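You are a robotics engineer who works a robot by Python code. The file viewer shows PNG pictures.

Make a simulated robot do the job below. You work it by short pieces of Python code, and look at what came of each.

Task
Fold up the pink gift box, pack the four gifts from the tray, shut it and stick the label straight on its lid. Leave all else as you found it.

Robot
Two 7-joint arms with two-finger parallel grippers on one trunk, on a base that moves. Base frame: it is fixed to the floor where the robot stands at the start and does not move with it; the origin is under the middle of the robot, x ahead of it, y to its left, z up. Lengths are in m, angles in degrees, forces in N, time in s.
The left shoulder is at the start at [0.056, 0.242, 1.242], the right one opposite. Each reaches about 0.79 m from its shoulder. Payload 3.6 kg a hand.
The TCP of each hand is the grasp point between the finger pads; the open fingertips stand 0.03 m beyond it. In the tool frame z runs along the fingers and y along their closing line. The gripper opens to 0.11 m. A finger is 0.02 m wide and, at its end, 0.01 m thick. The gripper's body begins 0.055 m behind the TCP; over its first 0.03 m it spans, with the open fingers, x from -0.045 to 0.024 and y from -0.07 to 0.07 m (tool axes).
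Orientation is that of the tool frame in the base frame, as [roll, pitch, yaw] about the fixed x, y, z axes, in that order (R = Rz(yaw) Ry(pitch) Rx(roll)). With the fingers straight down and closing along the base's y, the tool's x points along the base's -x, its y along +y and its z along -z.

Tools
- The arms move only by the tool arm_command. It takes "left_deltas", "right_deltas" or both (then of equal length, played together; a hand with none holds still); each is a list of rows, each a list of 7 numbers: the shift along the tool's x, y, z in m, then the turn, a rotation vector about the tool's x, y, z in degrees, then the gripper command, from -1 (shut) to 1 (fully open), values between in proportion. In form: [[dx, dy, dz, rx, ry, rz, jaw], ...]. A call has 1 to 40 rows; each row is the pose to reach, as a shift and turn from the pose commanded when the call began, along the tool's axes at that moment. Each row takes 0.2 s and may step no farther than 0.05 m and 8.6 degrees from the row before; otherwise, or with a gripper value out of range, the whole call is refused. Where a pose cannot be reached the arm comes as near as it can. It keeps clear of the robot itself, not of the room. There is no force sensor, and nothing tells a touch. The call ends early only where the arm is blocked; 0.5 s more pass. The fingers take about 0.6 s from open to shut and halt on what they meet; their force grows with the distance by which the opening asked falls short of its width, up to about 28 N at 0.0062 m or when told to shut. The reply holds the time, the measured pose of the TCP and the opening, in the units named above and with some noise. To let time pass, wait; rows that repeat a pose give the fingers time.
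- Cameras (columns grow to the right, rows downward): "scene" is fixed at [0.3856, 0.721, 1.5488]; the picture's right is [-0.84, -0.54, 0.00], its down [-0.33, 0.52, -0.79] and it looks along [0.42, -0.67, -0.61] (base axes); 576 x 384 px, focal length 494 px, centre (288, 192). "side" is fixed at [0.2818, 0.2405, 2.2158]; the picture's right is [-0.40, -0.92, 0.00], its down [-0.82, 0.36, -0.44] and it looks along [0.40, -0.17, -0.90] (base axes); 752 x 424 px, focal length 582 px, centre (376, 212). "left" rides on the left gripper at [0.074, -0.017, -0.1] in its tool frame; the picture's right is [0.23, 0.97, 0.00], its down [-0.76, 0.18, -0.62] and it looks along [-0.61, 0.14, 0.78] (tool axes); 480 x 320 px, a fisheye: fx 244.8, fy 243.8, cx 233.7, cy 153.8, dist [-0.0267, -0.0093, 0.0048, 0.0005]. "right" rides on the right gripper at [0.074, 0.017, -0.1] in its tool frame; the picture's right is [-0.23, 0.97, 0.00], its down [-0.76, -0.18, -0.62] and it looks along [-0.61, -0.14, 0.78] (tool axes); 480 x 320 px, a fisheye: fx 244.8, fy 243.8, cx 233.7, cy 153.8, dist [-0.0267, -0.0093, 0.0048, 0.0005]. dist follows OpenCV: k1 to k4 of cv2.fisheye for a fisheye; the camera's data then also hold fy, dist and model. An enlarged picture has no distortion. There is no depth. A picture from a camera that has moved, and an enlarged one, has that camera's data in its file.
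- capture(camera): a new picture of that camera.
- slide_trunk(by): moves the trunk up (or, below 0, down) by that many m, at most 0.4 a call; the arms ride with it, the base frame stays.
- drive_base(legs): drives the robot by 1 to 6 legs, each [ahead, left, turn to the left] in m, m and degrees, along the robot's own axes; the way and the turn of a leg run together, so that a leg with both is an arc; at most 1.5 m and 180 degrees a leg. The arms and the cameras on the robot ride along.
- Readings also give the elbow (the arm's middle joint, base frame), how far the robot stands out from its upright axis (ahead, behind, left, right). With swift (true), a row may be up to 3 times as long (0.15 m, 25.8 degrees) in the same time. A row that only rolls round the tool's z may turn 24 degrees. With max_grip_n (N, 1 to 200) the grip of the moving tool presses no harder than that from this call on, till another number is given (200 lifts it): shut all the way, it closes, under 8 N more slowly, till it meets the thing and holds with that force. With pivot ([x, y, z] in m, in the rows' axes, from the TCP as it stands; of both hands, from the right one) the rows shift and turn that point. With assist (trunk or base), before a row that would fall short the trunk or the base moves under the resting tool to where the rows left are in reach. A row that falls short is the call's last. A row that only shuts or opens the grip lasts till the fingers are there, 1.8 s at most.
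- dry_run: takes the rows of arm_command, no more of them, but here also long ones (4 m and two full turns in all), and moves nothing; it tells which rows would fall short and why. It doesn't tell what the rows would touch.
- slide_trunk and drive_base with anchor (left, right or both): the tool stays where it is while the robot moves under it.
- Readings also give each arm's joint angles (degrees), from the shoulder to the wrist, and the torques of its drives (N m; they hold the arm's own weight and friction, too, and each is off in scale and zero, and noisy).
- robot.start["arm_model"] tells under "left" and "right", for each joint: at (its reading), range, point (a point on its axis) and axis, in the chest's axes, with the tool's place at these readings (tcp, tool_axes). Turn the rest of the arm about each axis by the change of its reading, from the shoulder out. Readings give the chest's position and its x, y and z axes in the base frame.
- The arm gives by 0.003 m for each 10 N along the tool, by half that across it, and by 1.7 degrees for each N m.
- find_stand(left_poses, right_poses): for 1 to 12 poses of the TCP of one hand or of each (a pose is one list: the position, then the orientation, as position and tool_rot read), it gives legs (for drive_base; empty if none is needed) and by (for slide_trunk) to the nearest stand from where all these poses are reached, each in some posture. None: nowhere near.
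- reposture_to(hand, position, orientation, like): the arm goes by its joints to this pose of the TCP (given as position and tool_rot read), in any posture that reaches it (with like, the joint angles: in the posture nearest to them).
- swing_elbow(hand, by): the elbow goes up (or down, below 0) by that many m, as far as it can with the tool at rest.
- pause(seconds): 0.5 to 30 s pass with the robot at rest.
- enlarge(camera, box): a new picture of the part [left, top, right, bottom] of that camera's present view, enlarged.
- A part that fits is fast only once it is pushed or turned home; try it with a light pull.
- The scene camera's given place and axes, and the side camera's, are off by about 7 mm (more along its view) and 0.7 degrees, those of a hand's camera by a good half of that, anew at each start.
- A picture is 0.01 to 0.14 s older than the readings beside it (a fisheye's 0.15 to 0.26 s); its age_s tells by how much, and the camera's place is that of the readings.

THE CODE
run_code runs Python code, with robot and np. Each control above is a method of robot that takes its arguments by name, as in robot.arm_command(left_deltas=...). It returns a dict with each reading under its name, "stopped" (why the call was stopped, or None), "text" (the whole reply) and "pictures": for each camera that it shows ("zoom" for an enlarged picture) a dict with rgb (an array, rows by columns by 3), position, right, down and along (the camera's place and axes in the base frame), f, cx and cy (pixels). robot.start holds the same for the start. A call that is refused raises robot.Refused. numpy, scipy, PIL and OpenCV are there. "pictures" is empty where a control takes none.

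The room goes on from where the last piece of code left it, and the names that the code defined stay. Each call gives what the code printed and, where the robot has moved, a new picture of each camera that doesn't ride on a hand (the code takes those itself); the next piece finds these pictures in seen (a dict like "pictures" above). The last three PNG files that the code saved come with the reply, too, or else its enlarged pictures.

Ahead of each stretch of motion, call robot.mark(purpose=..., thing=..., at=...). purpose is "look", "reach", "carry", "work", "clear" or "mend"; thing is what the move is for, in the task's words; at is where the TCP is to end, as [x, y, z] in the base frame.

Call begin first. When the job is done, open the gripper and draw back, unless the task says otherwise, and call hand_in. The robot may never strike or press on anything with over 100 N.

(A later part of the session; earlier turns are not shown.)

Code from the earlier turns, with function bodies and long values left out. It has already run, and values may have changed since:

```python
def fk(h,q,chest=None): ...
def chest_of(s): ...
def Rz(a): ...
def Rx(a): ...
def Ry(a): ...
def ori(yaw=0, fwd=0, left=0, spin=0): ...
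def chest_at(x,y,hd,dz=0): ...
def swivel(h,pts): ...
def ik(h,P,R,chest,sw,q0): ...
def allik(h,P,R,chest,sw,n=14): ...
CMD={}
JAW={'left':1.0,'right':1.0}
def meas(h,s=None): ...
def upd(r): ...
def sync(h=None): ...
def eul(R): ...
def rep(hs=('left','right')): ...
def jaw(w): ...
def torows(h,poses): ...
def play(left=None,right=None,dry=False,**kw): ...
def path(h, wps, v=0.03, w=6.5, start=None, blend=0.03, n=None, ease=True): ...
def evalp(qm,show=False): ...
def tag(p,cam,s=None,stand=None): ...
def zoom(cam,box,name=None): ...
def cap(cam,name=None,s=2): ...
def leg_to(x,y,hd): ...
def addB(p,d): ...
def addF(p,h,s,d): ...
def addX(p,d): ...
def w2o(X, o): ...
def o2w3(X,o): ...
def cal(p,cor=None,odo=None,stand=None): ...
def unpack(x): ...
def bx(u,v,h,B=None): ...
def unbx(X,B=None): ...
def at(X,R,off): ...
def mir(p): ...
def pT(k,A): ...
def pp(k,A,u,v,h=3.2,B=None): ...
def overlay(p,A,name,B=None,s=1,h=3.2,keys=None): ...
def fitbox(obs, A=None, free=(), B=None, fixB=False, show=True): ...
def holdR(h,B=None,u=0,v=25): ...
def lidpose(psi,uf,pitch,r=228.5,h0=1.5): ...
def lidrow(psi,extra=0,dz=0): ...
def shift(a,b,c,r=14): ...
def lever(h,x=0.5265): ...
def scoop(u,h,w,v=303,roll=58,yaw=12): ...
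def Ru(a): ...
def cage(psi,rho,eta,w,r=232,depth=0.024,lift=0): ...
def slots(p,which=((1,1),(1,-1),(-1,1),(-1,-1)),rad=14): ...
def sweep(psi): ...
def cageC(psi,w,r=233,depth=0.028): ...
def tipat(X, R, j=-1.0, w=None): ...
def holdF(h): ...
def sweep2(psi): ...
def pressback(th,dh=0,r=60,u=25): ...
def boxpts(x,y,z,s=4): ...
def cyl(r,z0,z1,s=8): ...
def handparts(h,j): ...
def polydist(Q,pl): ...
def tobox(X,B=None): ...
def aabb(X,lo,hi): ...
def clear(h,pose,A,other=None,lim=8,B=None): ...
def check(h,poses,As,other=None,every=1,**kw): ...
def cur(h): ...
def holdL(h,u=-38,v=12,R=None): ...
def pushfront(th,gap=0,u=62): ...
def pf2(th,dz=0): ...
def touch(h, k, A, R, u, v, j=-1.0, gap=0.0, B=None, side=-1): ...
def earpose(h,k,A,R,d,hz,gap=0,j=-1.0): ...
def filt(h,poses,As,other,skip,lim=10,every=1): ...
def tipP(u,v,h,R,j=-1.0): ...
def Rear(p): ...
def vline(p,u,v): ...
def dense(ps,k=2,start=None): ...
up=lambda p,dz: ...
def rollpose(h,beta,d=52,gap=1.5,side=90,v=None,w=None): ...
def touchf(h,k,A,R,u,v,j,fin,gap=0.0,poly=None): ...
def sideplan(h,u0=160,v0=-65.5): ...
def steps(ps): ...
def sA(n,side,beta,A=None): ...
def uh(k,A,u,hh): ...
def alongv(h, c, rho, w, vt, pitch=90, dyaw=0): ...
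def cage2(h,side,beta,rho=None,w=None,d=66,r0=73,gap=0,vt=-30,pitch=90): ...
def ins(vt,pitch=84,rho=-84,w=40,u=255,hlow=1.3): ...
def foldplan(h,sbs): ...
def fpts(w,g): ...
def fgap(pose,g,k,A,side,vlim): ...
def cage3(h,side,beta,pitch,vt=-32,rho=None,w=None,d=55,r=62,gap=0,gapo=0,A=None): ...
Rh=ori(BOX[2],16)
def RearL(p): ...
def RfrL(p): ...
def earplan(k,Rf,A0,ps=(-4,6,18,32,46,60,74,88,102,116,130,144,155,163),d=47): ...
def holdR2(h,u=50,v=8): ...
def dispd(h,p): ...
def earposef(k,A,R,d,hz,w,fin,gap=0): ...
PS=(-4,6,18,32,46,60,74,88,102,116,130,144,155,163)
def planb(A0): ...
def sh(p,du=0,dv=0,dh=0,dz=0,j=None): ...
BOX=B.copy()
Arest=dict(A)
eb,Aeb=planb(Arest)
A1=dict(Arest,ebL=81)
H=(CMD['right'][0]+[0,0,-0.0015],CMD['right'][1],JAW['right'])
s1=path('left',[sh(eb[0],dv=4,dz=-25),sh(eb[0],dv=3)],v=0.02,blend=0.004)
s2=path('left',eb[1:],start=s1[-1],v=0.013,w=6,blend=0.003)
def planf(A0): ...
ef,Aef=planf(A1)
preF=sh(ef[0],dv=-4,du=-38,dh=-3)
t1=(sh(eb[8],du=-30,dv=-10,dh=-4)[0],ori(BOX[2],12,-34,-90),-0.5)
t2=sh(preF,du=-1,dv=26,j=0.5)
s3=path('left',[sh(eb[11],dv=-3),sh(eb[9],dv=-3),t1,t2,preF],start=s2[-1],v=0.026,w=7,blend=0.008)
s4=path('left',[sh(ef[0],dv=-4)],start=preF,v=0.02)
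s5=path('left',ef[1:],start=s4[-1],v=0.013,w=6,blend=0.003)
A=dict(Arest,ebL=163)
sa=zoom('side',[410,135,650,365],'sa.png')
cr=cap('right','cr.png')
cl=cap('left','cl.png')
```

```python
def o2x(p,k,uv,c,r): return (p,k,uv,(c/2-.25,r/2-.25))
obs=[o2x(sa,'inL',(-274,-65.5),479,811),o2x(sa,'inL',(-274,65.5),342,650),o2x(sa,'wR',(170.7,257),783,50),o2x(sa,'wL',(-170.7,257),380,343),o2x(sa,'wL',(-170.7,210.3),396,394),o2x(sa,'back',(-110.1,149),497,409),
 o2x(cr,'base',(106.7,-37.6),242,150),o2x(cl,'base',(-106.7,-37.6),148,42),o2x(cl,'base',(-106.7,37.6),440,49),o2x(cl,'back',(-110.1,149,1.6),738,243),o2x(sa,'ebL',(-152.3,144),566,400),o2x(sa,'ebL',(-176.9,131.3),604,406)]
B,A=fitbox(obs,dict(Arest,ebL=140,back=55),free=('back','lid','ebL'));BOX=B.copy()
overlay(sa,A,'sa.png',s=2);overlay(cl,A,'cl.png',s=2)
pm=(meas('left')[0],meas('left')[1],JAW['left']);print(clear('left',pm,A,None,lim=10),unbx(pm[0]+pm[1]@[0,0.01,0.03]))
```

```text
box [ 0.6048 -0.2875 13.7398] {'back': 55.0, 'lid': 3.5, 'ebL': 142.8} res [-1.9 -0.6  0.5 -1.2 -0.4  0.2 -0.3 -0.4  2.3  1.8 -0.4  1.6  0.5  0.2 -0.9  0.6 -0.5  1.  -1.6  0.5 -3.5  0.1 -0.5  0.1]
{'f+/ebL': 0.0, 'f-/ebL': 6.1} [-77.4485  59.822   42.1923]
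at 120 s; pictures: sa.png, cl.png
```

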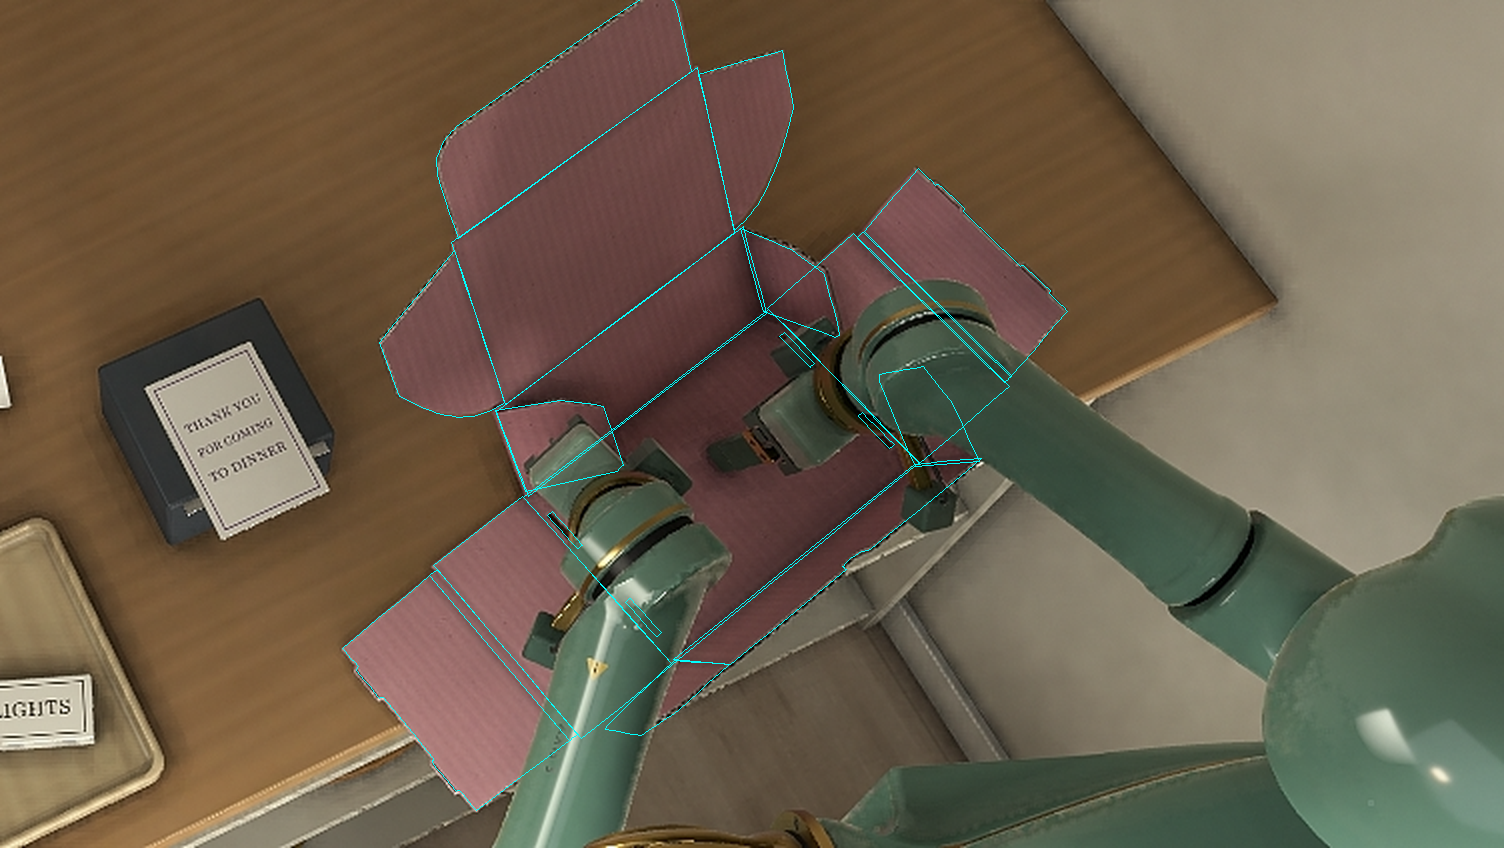

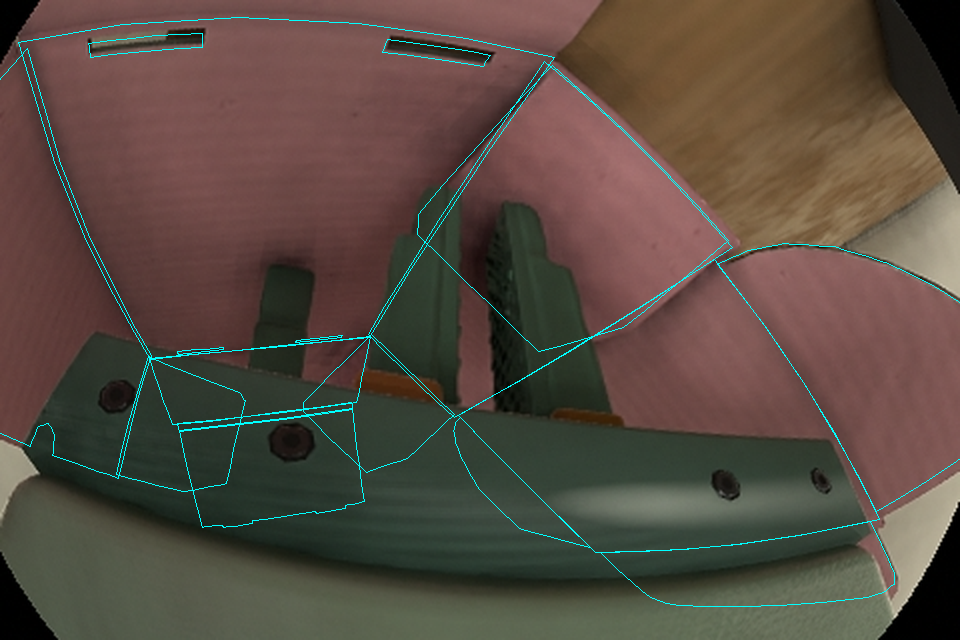

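```python
e0=cur('left');e1=sh(e0,du=7,dv=5,dh=-8);e2=sh(e0,du=12,dv=12,dh=-16)
print(clear('left',e2,dict(A,ebL=170,back=57),H,lim=10))
Arest.update(back=73.5);A1=dict(Arest,ebL=84)
def planf(A0):
    out=[];As=[]
    for p in PS+(171,):
        A=dict(A0,efL=p,front=np.interp(p,[100,140,171],[A0['front'],58,55]));R=ori(BOX[2],np.interp(p,[0,70,150],[12,12,-4]),-np.interp(p,[0,90,160],[36,32,26]),-90)
        out.append(earposef('efL',A,R,np.interp(p,[0,60,120,171],[49,46,47,48]),np.interp(p,[0,70,105,140,171],[24,31,41,37,25]),np.interp(p,[0,20,115],[108,96,10]),'f-'));As.append(A)
    return out,As
eb,Aeb=planb(Arest);ef,Aef=planf(A1)
preF=sh(ef[0],dv=-4,du=-38,dh=-3)
t1=(sh(eb[8],du=-30,dv=-10,dh=-4)[0],ori(BOX[2],12,-34,-90),-0.5)
t2=sh(preF,du=-1,dv=22,j=0.45)
sA1=path('left',[e1,e2],v=0.009,blend=0.002)
s3=path('left',[sh(e0,dv=-3),sh(eb[11],dv=-3),sh(eb[9],dv=-3),t1,t2,preF],start=e2,v=0.026,w=7,blend=0.008)
check('left',s3,A1,H,lim=7);filt('left',ef,Aef,H,('efL',),lim=9)
robot.mark(purpose='work',thing='back left ear of the pink gift box',at=[float(x) for x in e2[0]])
r=play(left=sA1);rep(('left',))
sb=zoom('side',[410,135,650,365],'sb.png');overlay(sb,dict(A,ebL=170,back=57),'sb.png',s=2)
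robot.mark(purpose='reach',thing='front left ear of the pink gift box',at=[float(x) for x in preF[0]])
r=play(left=s3);rep()
sa=zoom('side',[410,135,650,365],'sa.png');overlay(sa,A1,'sa.png',s=2)
cl=cap('left','cl.png');overlay(cl,A1,'cl.png',s=2)
```

```text
{'f+/back': 6.3, 'f+/ebL': -0.7, 'f-/base': 7.0, 'f-/ebL': 9.7}
l 1 {'f+/ebL': 3.2}
l 2 {'f+/ebL': -1.4, 'f-/ebL': 4.4}
l 3 {'f+/ebL': -1.6, 'f-/ebL': 1.2}
l 7 {'f+/ebL': 3.3}
l 14 {'f-/front': 5.9}
left P [ 0.6353 -0.2039  0.9061] err mm [-0.6  3.6  1.4] rot err [-0.2 -0.1 -0.1] open 0.01 
    q [ -1.   8. -20. 117.  25. -91.   0.] elb [0.3349, 0.041, 0.9911] tq [8.55, -1.01, -0.07, 6.99, -0.11, 0.13, -0.01]
left P [ 0.5043 -0.0828  0.9117] err mm [0.2 2.4 2.2] rot err [ 0.1 -0.3 -0. ] open 0.1082 
    q [-38.  23.   0. 138.  50. -69. -20.] elb [0.2051, 0.1795, 1.0653] tq [-0.2, 2.82, 0.62, 6.13, 0.18, 0.18, 0.11]
right P [ 0.6216 -0.3408  0.8937] err mm [-3.1 -0.3  6.1] rot err [ 0.1 -0.3 -0. ] open 0.08 
    q [  34.    2.  -51.   85.   53. -105.   50.] elb [0.3227, -0.4951, 1.0423] tq [5.51, -0.8, 0.75, 0.43, 0.12, -0.69, -0.07]
at 124 s; pictures: scene, side, sb.png, sa.png, cl.png
```

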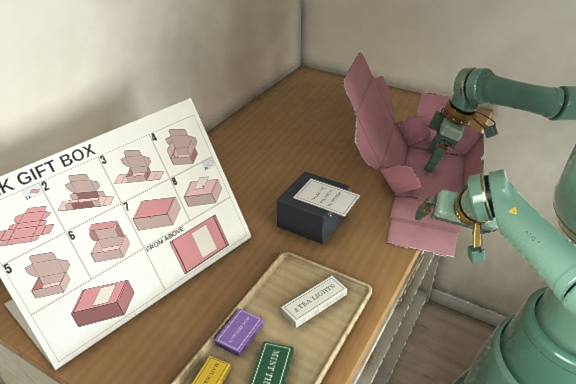

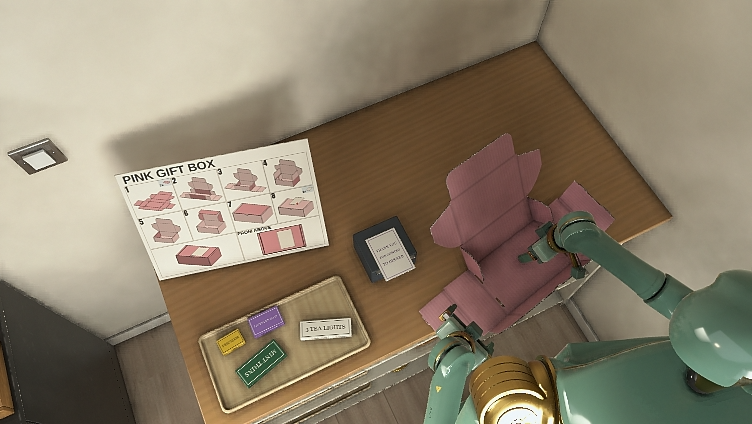

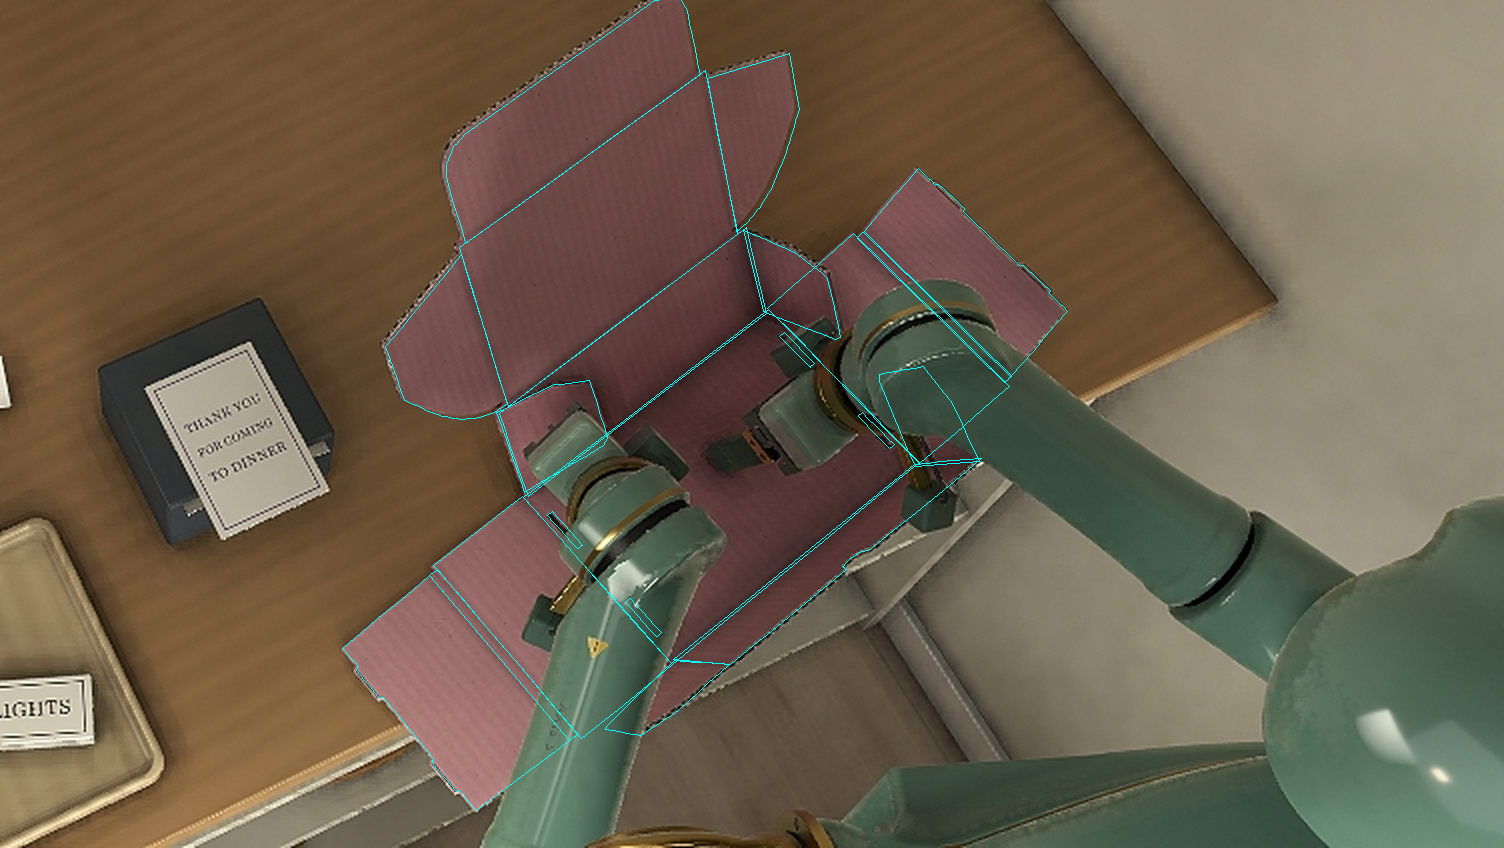

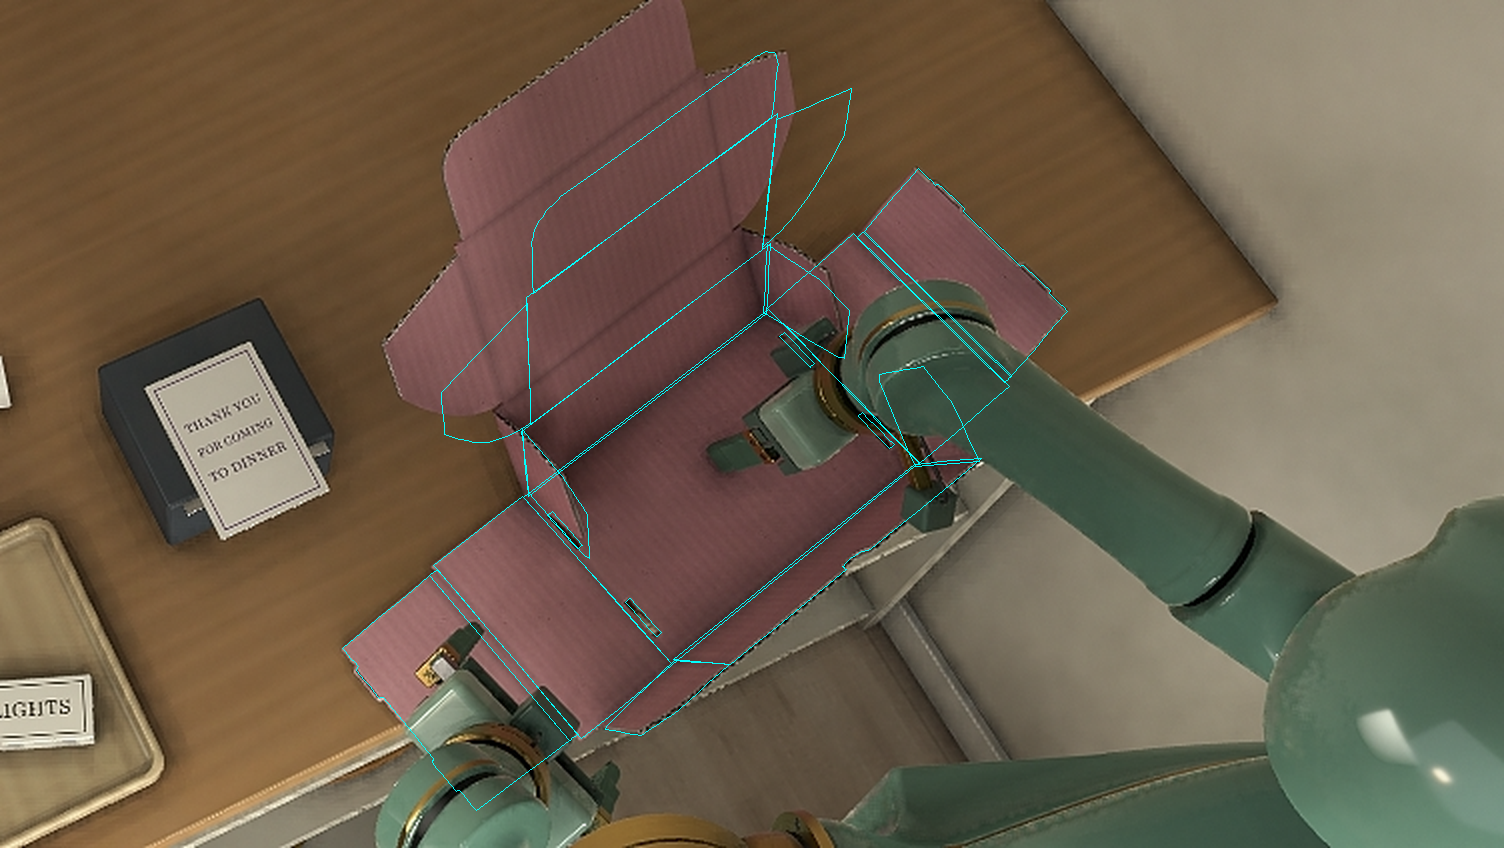

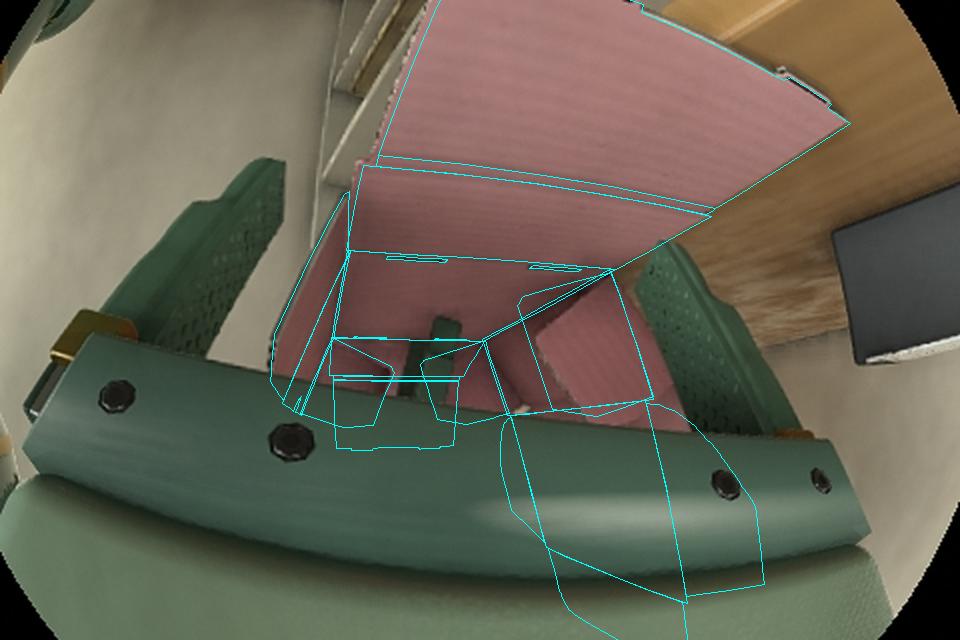

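```python
A1.update(back=56.5);ef,Aef=planf(A1)
s4=path('left',[sh(ef[0],dv=-4,du=2)],v=0.02)
s5=path('left',[sh(p,du=2) for p in ef[1:]],start=s4[-1],v=0.013,w=6,blend=0.003)
filt('left',s4+s5,dict(A1,efL=90),H,('efL',),lim=6)
robot.mark(purpose='work',thing='front left ear of the pink gift box',at=[float(x) for x in s5[-1][0]])
r=play(left=s4+s5);rep()
A=Aef[-1]
sa=zoom('side',[410,135,650,365],'sa.png');overlay(sa,A,'sa.png',s=2)
cr=cap('right','cr.png');overlay(cr,A,'cr.png',s=2)
cl=cap('left','cl.png');overlay(cl,A,'cl.png',s=2)
```

```text
l 16 {'f-/front': 4.6}
l 17 {'f-/front': 0.7}
left P [ 0.5283 -0.2247  0.915 ] err mm [1.1 5.1 0. ] rot err [-0.  -0.4 -0.1] open 0.0097 
    q [  -3.    9.  -21.  125.   62. -115.   10.] elb [0.3268, 0.0491, 0.9919] tq [5.88, -1.29, -0.73, 6.59, 0.46, 0.24, 0.11]
right P [ 0.6216 -0.3407  0.8937] err mm [-3.1 -0.2  6.1] rot err [ 0.1 -0.3 -0. ] open 0.08 
    q [  34.    2.  -51.   85.   53. -105.   50.] elb [0.3194, -0.4953, 1.0417] tq [5.71, -1.14, 0.45, 0.21, 0.11, -0.59, -0.05]
at 128 s; pictures: scene, side, sa.png, cr.png, cl.png
```

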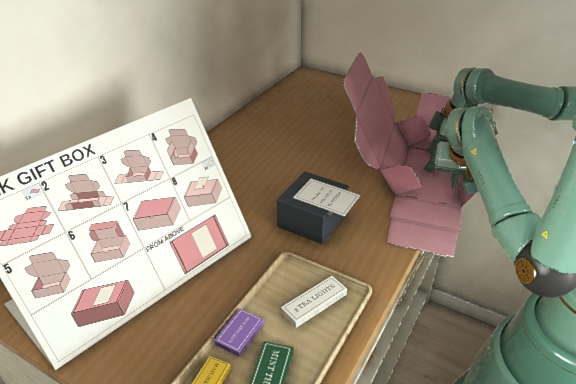

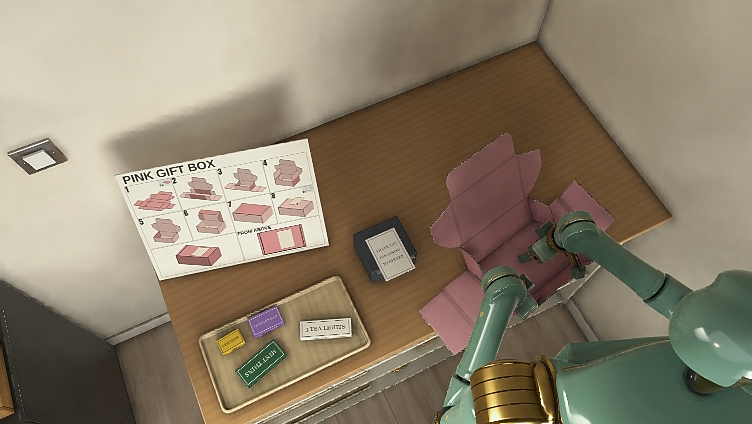

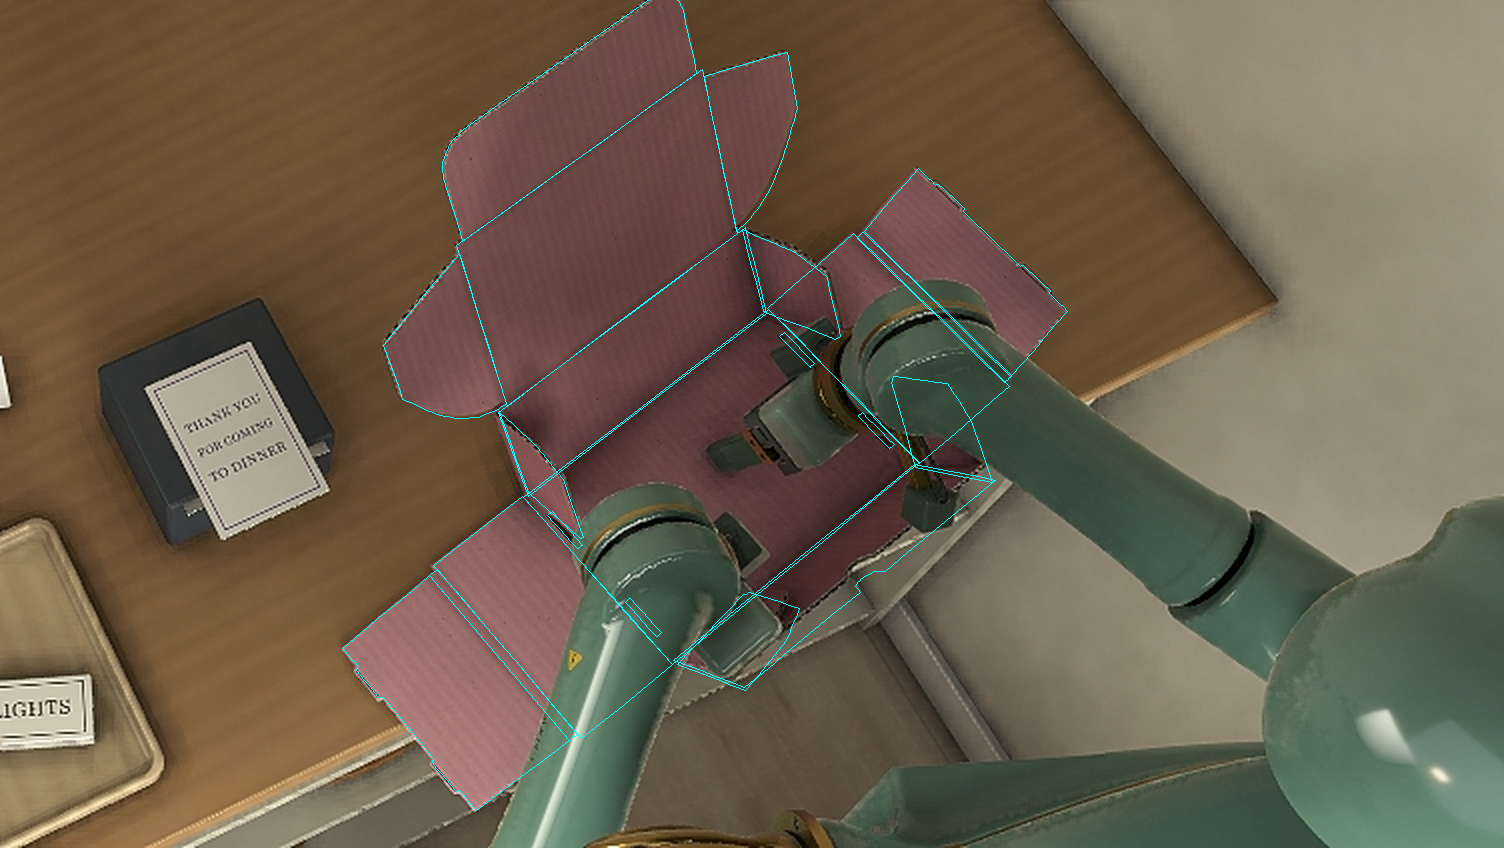

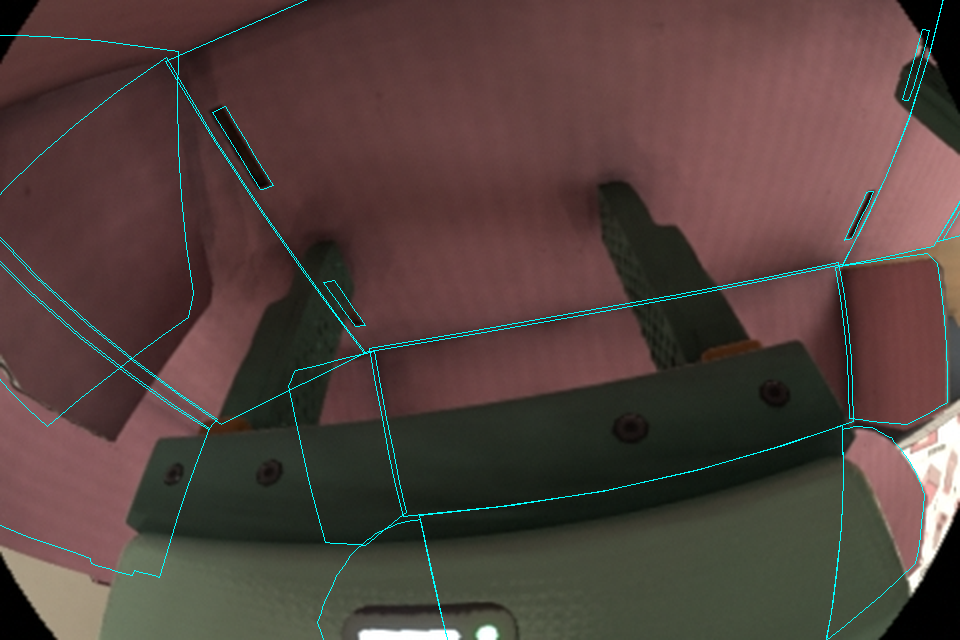

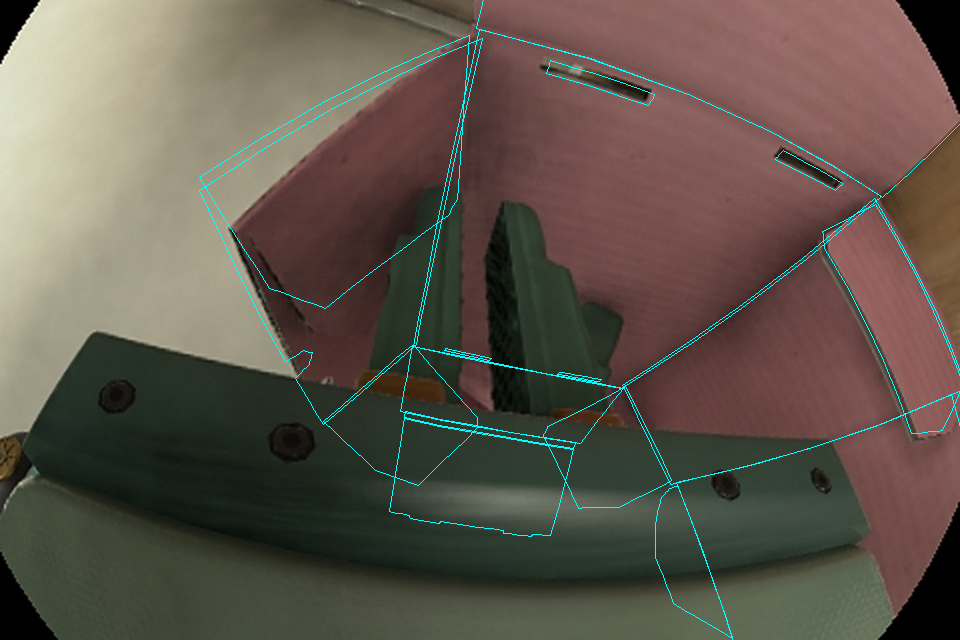

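```python
obs=[o2x(cl,'front',(-110.1,-149,1.6),230,229),o2x(cl,'base',(-106.7,-37.6),596,82),o2x(cl,'base',(-106.7,37.6),808,169),o2x(cr,'base',(106.7,-37.6),242,150),o2x(cr,'base',(-106.7,37.6),861,215),
 o2x(sa,'inL',(-274,-65.5),478,811),o2x(sa,'inL',(-274,65.5),342,650),o2x(sa,'wR',(170.7,257),787,52),o2x(sa,'wL',(-170.7,257),384,345),o2x(sa,'front',(110.1,-149,1.6),984,464),o2x(cr,'efR',(152.3,-144),24,388),o2x(cr,'efR',(176.9,-131.3),114,440),o2x(cl,'ebL',(-176.9,131.3,0),916,437),o2x(cl,'ebL',(-176.9,78.6,0),826,249)]
B,A=fitbox(obs,dict(A1,front=64),free=('back','front','efR','ebL'));BOX=B.copy()
A2=dict(A,efL=87)
TOP=np.array([(0,75.7),(42.2,72.2),(66.8,59.5)])
def topedge(wall,f):
    ph=np.radians(90-wall);P=np.concatenate([np.linspace(TOP[0],TOP[1],85),np.linspace(TOP[1],TOP[2],56)])
    return np.c_[f*(71.8+P[:,1]*np.sin(ph)-P[:,0]*np.cos(ph)),1.6+P[:,1]*np.cos(ph)+P[:,0]*np.sin(ph)],P
def matv(wall,f,s):
    E,P=topedge(wall,f);return np.interp(s,P[:,0],E[:,0])
def drawpose(b,fr,press,sb=46.5,sf=57,u=-113,w=None):
    vb=matv(b,1,sb);vf=matv(fr,-1,sf);ww=min(110,vb-vf-10) if w is None else w;vc=(vb+vf)/2;vb=vc+ww/2+5;vf=vc-ww/2-5
    hs=[]
    for wall,f,v in((b,1,vb),(fr,-1,vf)):
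        E,_=topedge(wall,f);hs.append(E[np.abs(E[:,0]-v)<=5,1].max())
    pit=np.degrees(np.arctan2(hs[0]-hs[1],vb-vf));R=ori(BOX[2],pit,0,-90)
    return (at(bx(u,vc,np.mean(hs)-press),R,[0,0,0.03]),R,jaw(ww/1000)),dict(A2,back=b,front=fr),(round(vc,1),round(ww,1),round(pit,1),np.round(hs,1))
DR=[drawpose(A2['back']+(89-A2['back'])*t,A2['front']+(89-A2['front'])*t,3.0+t) for t in np.linspace(0,1,9)]
for d in DR: print(d[2],{k:v for k,v in clear('left',d[0],d[1],cur('right'),lim=14).items() if k[0]!='f'},{k:v for k,v in clear('right',cur('right'),d[1],None,lim=10).items() if 'base' not in k and 'table' not in k})
d0=DR[0][0]
bk=[sh(ef[12],dv=4),sh(ef[10],dv=3),sh(ef[8],du=-8,dv=4)]
m1=(sh(ef[8],du=-34,dv=16,dh=20)[0],ori(BOX[2],4,-22,-90),-0.3)
m2=(sh(d0,du=-26,dv=-8,dh=16)[0],ori(BOX[2],2,-9,-90),0.7)
g1=path('left',bk+[m1,m2,sh(d0,dh=14),sh(d0,dh=9)],v=0.024,w=7,blend=0.008)
print(len(g1));check('left',g1,A2,cur('right'),lim=7)
r=play(left=g1+[d[0] for d in DR],dry=True)
```

```text
box [ 0.604  -0.2877 13.8163] {'back': 56.2, 'front': 66.3, 'efR': 79.1, 'ebL': 86.1} res [ 1.1  0.   0.7  0.   0.5  0.5  0.2 -0.4 -0.6  0.1 -0.4  0.4  1.2 -0.3 -0.6  0.3 -0.5  0.5  1.1 -0.5 -0.5 -2.1  0.4 -1.  -0.6 -1.1 -0.1 -0.5]
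(np.float64(13.3), np.float64(107.7), np.float64(1.1), array([86.2, 83.9])) {} {'f-/ebR': 8.0, 'f-/sideR': 6.3, 'body/efR': 2.8}
(np.float64(12.3), np.float64(97.7), np.float64(1.5), array([85.6, 82.7])) {} {'f-/ebR': 5.7, 'f-/sideR': 6.3, 'body/efR': 2.2}
(np.float64(11.3), np.float64(87.7), np.float64(2.1), array([85. , 81.4])) {} {'f-/ebR': 4.8, 'f-/sideR': 6.3, 'body/efR': 1.7}
(np.float64(10.3), np.float64(77.9), np.float64(2.8), array([84.2, 79.9])) {} {'f-/ebR': 4.8, 'f-/sideR': 6.3, 'body/efR': 1.2}
(np.float64(9.2), np.float64(68.3), np.float64(3.6), array([83.1, 78.2])) {} {'f-/ebR': 4.7, 'f-/efR': 9.3, 'f-/sideR': 6.3, 'body/efR': 0.6}
(np.float64(8.2), np.float64(58.9), np.float64(4.4), array([81.6, 76.2])) {} {'f-/ebR': 4.6, 'f-/efR': 8.7, 'f-/sideR': 6.3, 'body/efR': 0.0}
(np.float64(7.2), np.float64(49.8), np.float64(5.2), array([79.6, 74.1])) {} {'f-/ebR': 4.5, 'f-/efR': 8.1, 'f-/sideR': 6.3, 'body/efR': -0.6}
(np.float64(6.2), np.float64(41.0), np.float64(6.1), array([77.3, 71.9])) {} {'f-/ebR': 4.3, 'f-/efR': 7.6, 'f-/sideR': 6.3, 'body/efR': -1.2}
(np.float64(5.3), np.float64(32.5), np.float64(6.9), array([74.6, 69.4])) {'body/lid': 12.1, 'body/wL': 12.1} {'f-/ebR': 4.1, 'f-/efR': 7.1, 'f-/sideR': 6.3, 'body/efR': 0.1}
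10
l 0 {'f-/efL': 6.1}
l 1 {'f+/efL': 1.0, 'f-/efL': -1.6}
l 2 {'f+/efL': -1.6, 'f-/efL': -1.6}
l 3 {'f-/efL': -1.4}
l 9 {'f+/ebL': 5.9, 'f-/efL': 5.9}
every row is in reach
at 128 s; pictures: scene, side
```

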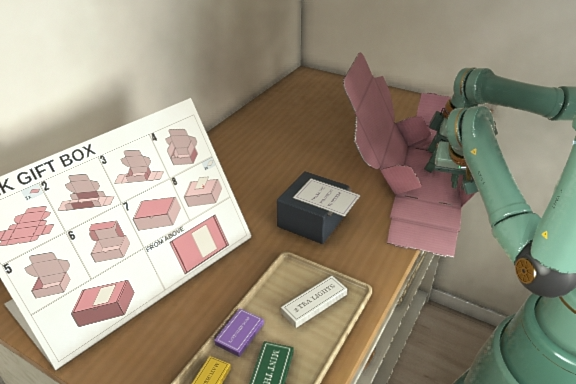

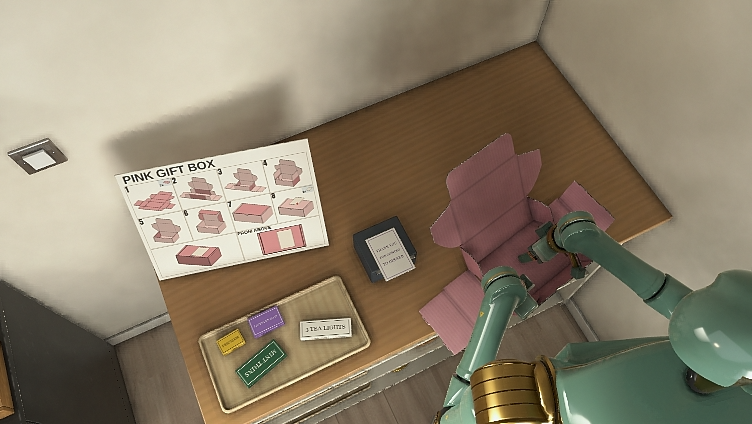

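```python
robot.mark(purpose='reach',thing='front and back walls of the pink gift box',at=[float(x) for x in g1[-1][0]])
r=play(left=g1);rep()
sa=zoom('side',[410,135,650,365],'sa.png');overlay(sa,A2,'sa.png',s=2)
sc=zoom('scene',[360,100,510,260],'sc.png');overlay(sc,A2,'sc.png',s=2)
cl=cap('left','cl.png');overlay(cl,A2,'cl.png',s=2)
```

```text
left P [ 0.5901 -0.1723  0.9831] err mm [0.7 2.6 2.1] rot err [-0.2 -0.1 -0. ] open 0.1064 
    q [  36.   33.  -48.  121.  108. -148.   65.] elb [0.5231, 0.0929, 1.08] tq [12.24, 2.43, 3.54, 4.26, -0.09, -0.33, 0.03]
right P [ 0.6217 -0.3407  0.8937] err mm [-3.  -0.2  6.1] rot err [ 0.1 -0.3 -0. ] open 0.08 
    q [  34.    2.  -51.   85.   53. -105.   50.] elb [0.3194, -0.4953, 1.0417] tq [6.29, -1.22, 0.25, 0.29, 0.08, -0.5, -0.1]
at 131 s; pictures: scene, side, sa.png, sc.png, cl.png
```

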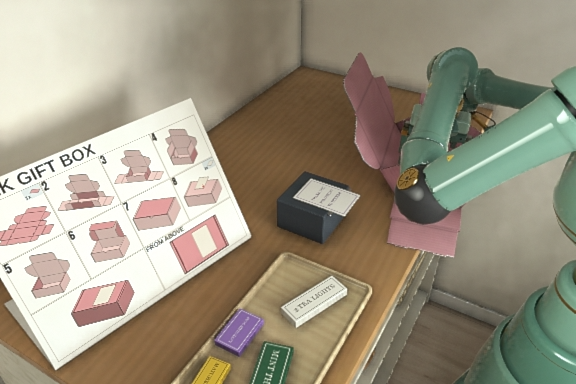

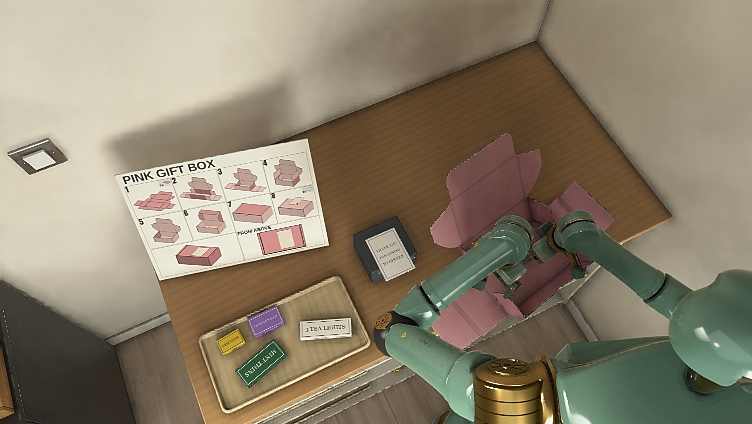

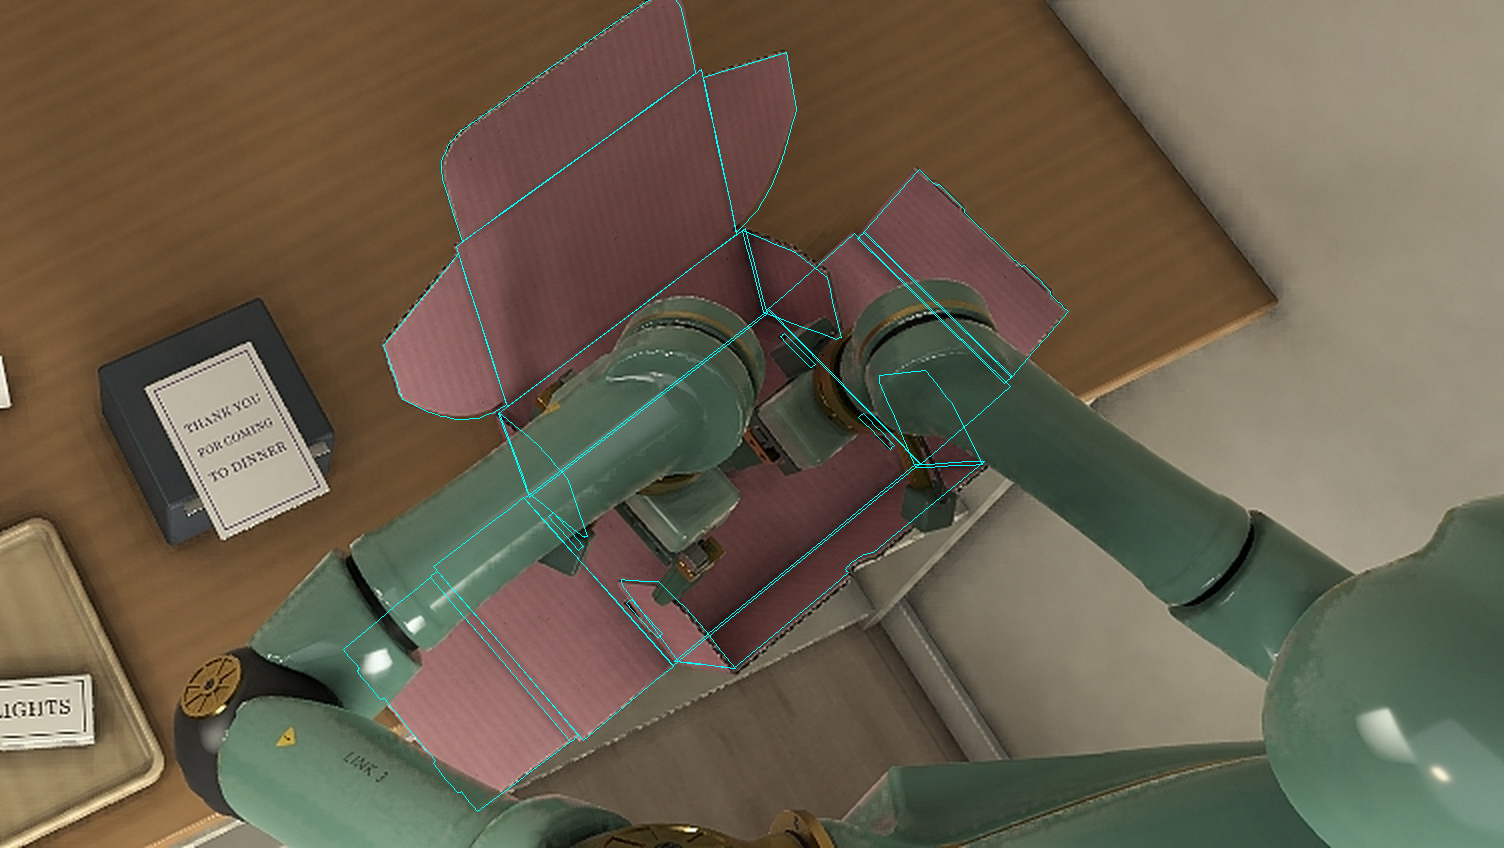

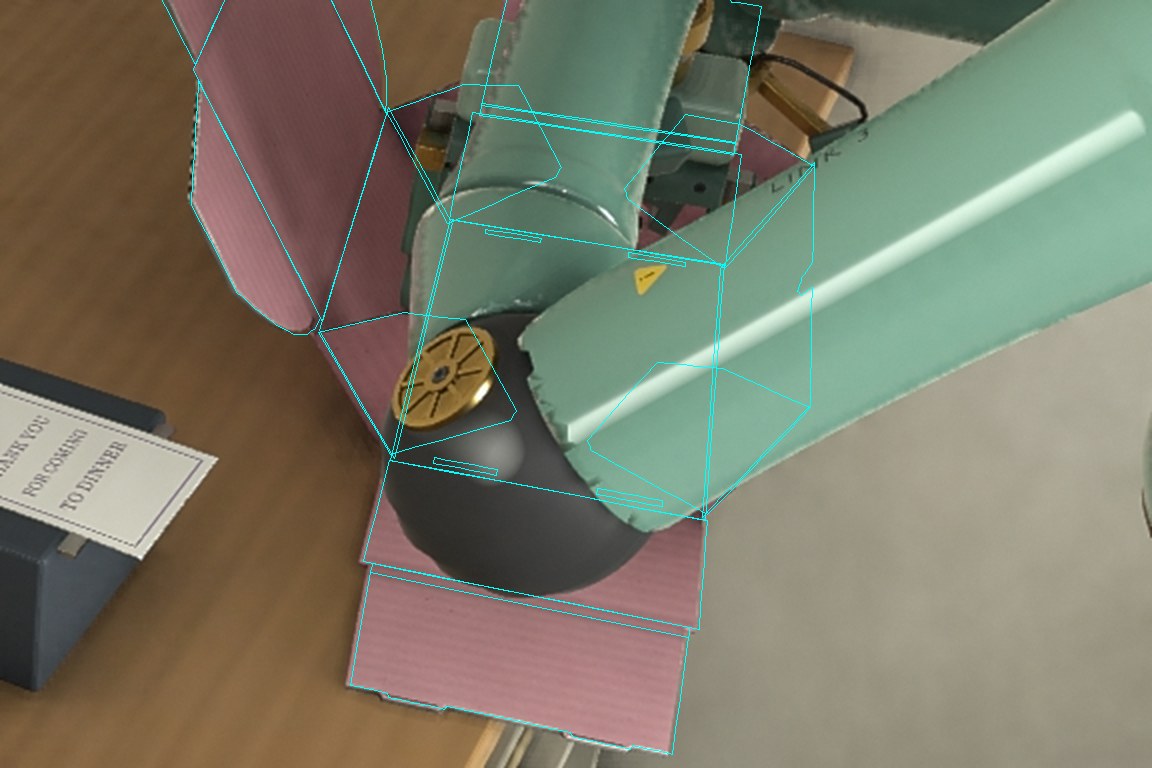

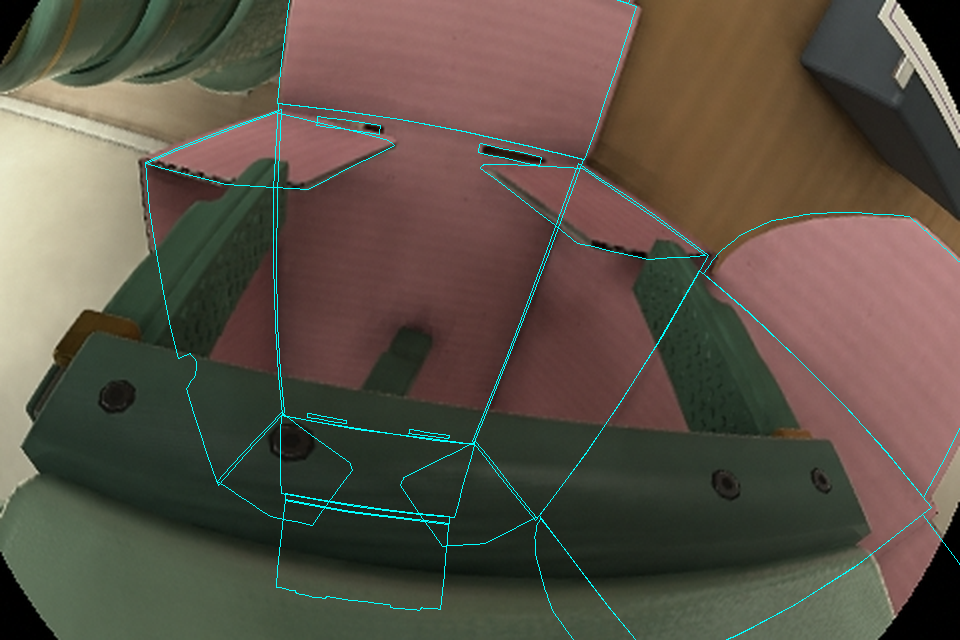

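```python
Lerr=np.array([0.0005,0.0022,0.0016])
def drw(t,press):
    p,A,_=drawpose(A2['back']+(89.5-A2['back'])*t,A2['front']+(89.5-A2['front'])*t,press);return (p[0]-Lerr,p[1],p[2]),A
Aup=dict(A2,back=89.5,front=89.5,efR=90,ebR=90)
def roll2(h,side,beta,tilt,pitch,w=None,d=50,v=-6,gap=1.0,A0=None,spf=0.5):
    n='R' if h=='right' else 'L';s=1 if n=='R' else -1;fi,fo=('f+','f-') if s==1 else('f-','f+')
    A=dict(A0 or Aup,**{'side'+n:side,'sp'+n:beta*spf,'in'+n:beta*(1-spf)});R=ori(BOX[2],pitch,s*tilt)
    f=lambda w:touchf(h,'in'+n,A,R,s*(198.3+d),v,jaw(w/1000),fi)
    if w is None:
        Rk,t=pT('side'+n,A)
        for w in range(104,5,-1):
            p=f(w);Q=(tobox(p[0]+handparts(h,p[2])[fo]@R.T)-t)@Rk;m=np.abs(Q[:,0])<194
            if m.any() and -Q[m,2].max()<gap: w+=1;break
    return f(w),A,w
RR1=[roll2('right',s,b,t,p,w) for s,b,t,p,w in((21,55,22,16,4),(30,61,22,15,16),(40,67,22,14,34),(51,73,22,13,54),(62,78,22,12,70))]
RR2=[roll2('right',s,b,t,p,w) for s,b,t,p,w in((72,82,22,12,72),(81,86,22,11,70),(87,91,22,10,None),(89,103,20,10,None),(90,118,16,10,None),(90,133,12,10,None),(90,148,7,10,None),(90,162,3,10,None),(90,173,0,10,None))]
Lend=drw(1,5.5)[0]
for p,A,w in RR1+RR2:
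    c=clear('right',p,A,Lend,lim=10);print(A['sideR'],A['spR']*2,w,unbx(p[0]+p[1]@[0,(w/2+5)/1000,0.03]).round(),c)
preR=sh(RR1[0][0],du=9,dh=2)
Rt=path('right',[sh(cur('right'),dh=30,du=-6,j=0.1),(at(bx(75,4,128),Rh,[0,0,0.03]),ori(BOX[2],16,6),-0.6),(at(bx(170,-4,142),RR1[0][0][1],[0,0,0.03]),ori(BOX[2],16,16),-0.9),sh(preR,du=8,dh=52),preR],v=0.034,w=7,blend=0.014)
print(len(Rt));check('right',Rt,A2,drw(0,4)[0],lim=8)
r=play(right=Rt+[x[0] for x in RR1+RR2],dry=True)
```

```text
21 55.0 4 [210.  -6.  82.] {'f+/inR': 0.0}
30 61.0 16 [191.  -6.  97.] {'f+/inR': -0.0}
40 67.0 34 [167.  -6. 108.] {'f+/inR': -0.0}
51 73.0 54 [140.  -6. 114.] {'f+/inR': -0.0}
62 78.0 70 [114.  -6. 114.] {'f+/inR': 0.0}
72 82.0 72 [ 92.  -6. 108.] {'f+/inR': -0.0}
81 86.0 70 [ 74.  -6. 100.] {'f+/inR': -0.0}
87 91.0 57 [63. -6. 92.] {'f+/inR': -0.0, 'f-/efR': 8.0, 'f-/sideR': 1.6, 'f-/spR': 6.6}
89 103.0 57 [59. -6. 80.] {'f+/inR': 0.0, 'f-/ebR': 6.6, 'f-/efR': 5.2, 'f-/sideR': 1.2, 'f-/spR': 9.7}
90 118.0 54 [60. -6. 66.] {'f+/inR': 0.0, 'f-/ebR': 5.9, 'f-/efR': 4.8, 'f-/sideR': 1.8}
90 133.0 47 [66. -6. 54.] {'f+/inR': -0.0, 'f-/ebR': 5.6, 'f-/efR': 4.6, 'f-/sideR': 1.6}
90 148.0 37 [74. -6. 43.] {'f+/inR': 0.0, 'f-/ebR': 4.8, 'f-/efR': 4.1, 'f-/sideR': 1.1, 'f-/spR': 7.8}
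90 162.0 27 [84. -6. 36.] {'f+/inR': -0.0, 'f-/ebR': 5.0, 'f-/efR': 4.7, 'f-/sideR': 1.7, 'f-/spR': 5.6}
90 173.0 18 [94. -6. 32.] {'f+/efR': 9.9, 'f+/spR': 7.7, 'f+/inR': -0.0, 'f-/ebR': 5.1, 'f-/efR': 4.9, 'f-/sideR': 1.9, 'f-/spR': 3.4, 'f-/inR': 8.6}
12
r 10 {'f+/inR': 5.0}
r 11 {'f+/inR': 6.3}
every row is in reach
at 131 s; pictures: scene, side
```

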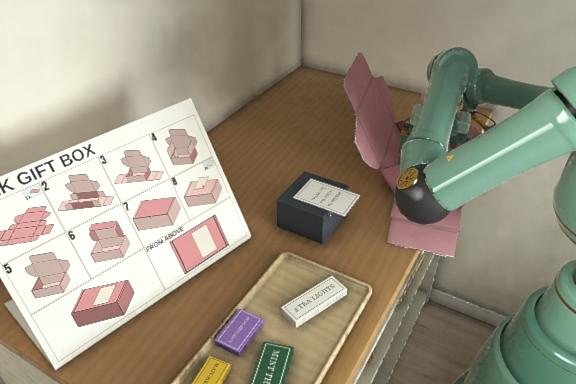

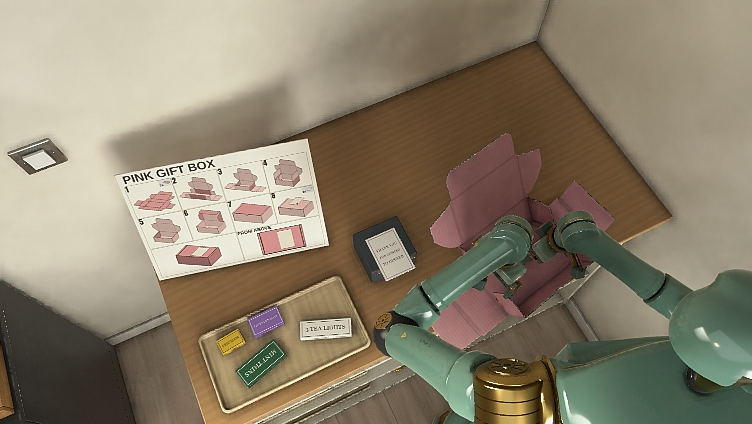

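```python
land=path('left',[drw(0,4.5)[0]],v=0.008,n=3)
land=[(p[0],p[1],JAW['left']) for p in land]
Rr=path('right',[x[0] for x in RR1],start=Rt[-1],v=0.016,w=6,blend=0.004)
ts=np.r_[0.05,np.linspace(0.13,0.95,10),1.0]
Ld=[drw(t,4.5+t)[0] for t in ts];print(len(Rr),[round((p[2]+1)*55,1) for p in Ld])
Rseq=[cur('right')]*2+Rt+Rr
Lseq=land+[land[-1]]*(len(Rseq)-3-len(land))+Ld
print(len(Rseq),len(Lseq))
robot.mark(purpose='work',thing='right side wall of the pink gift box',at=[float(x) for x in Rr[-1][0]])
r=play(left=Lseq,right=Rseq);rep()
A=dict(RR1[-1][1],efR=82,ebR=85)
sa=zoom('side',[410,135,650,365],'sa.png');overlay(sa,A,'sa.png',s=2)
cr=cap('right','cr.png');overlay(cr,A,'cr.png',s=2)
cl=cap('left','cl.png');overlay(cl,A,'cl.png',s=2)
```

```text
7 [103.6, 97.1, 89.7, 82.4, 75.2, 68.1, 61.1, 54.2, 47.5, 41.0, 34.7, 31.3]
21 30
left P [ 0.581  -0.1777  0.9612] err mm [2.9 2.1 6.8] rot err [ 0.2 -0.8  0.1] open 0.0294 
    q [  35.   32.  -55.  123.   95. -142.   64.] elb [0.5182, 0.0968, 1.0745] tq [5.16, 1.13, -0.92, 1.49, 0.9, 0.82, 0.03]
right P [ 0.6275 -0.4461  0.9859] err mm [-3.3  1.6  0.1] rot err [-0.  0.  0.] open 0.0697 
    q [  38.    7.  -24.   85.   92. -131.   49.] elb [0.3354, -0.5362, 1.0622] tq [16.4, -1.42, 1.87, 3.63, 0.24, 0.32, 0.12]
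at 138 s; pictures: scene, side, sa.png, cr.png, cl.png
```

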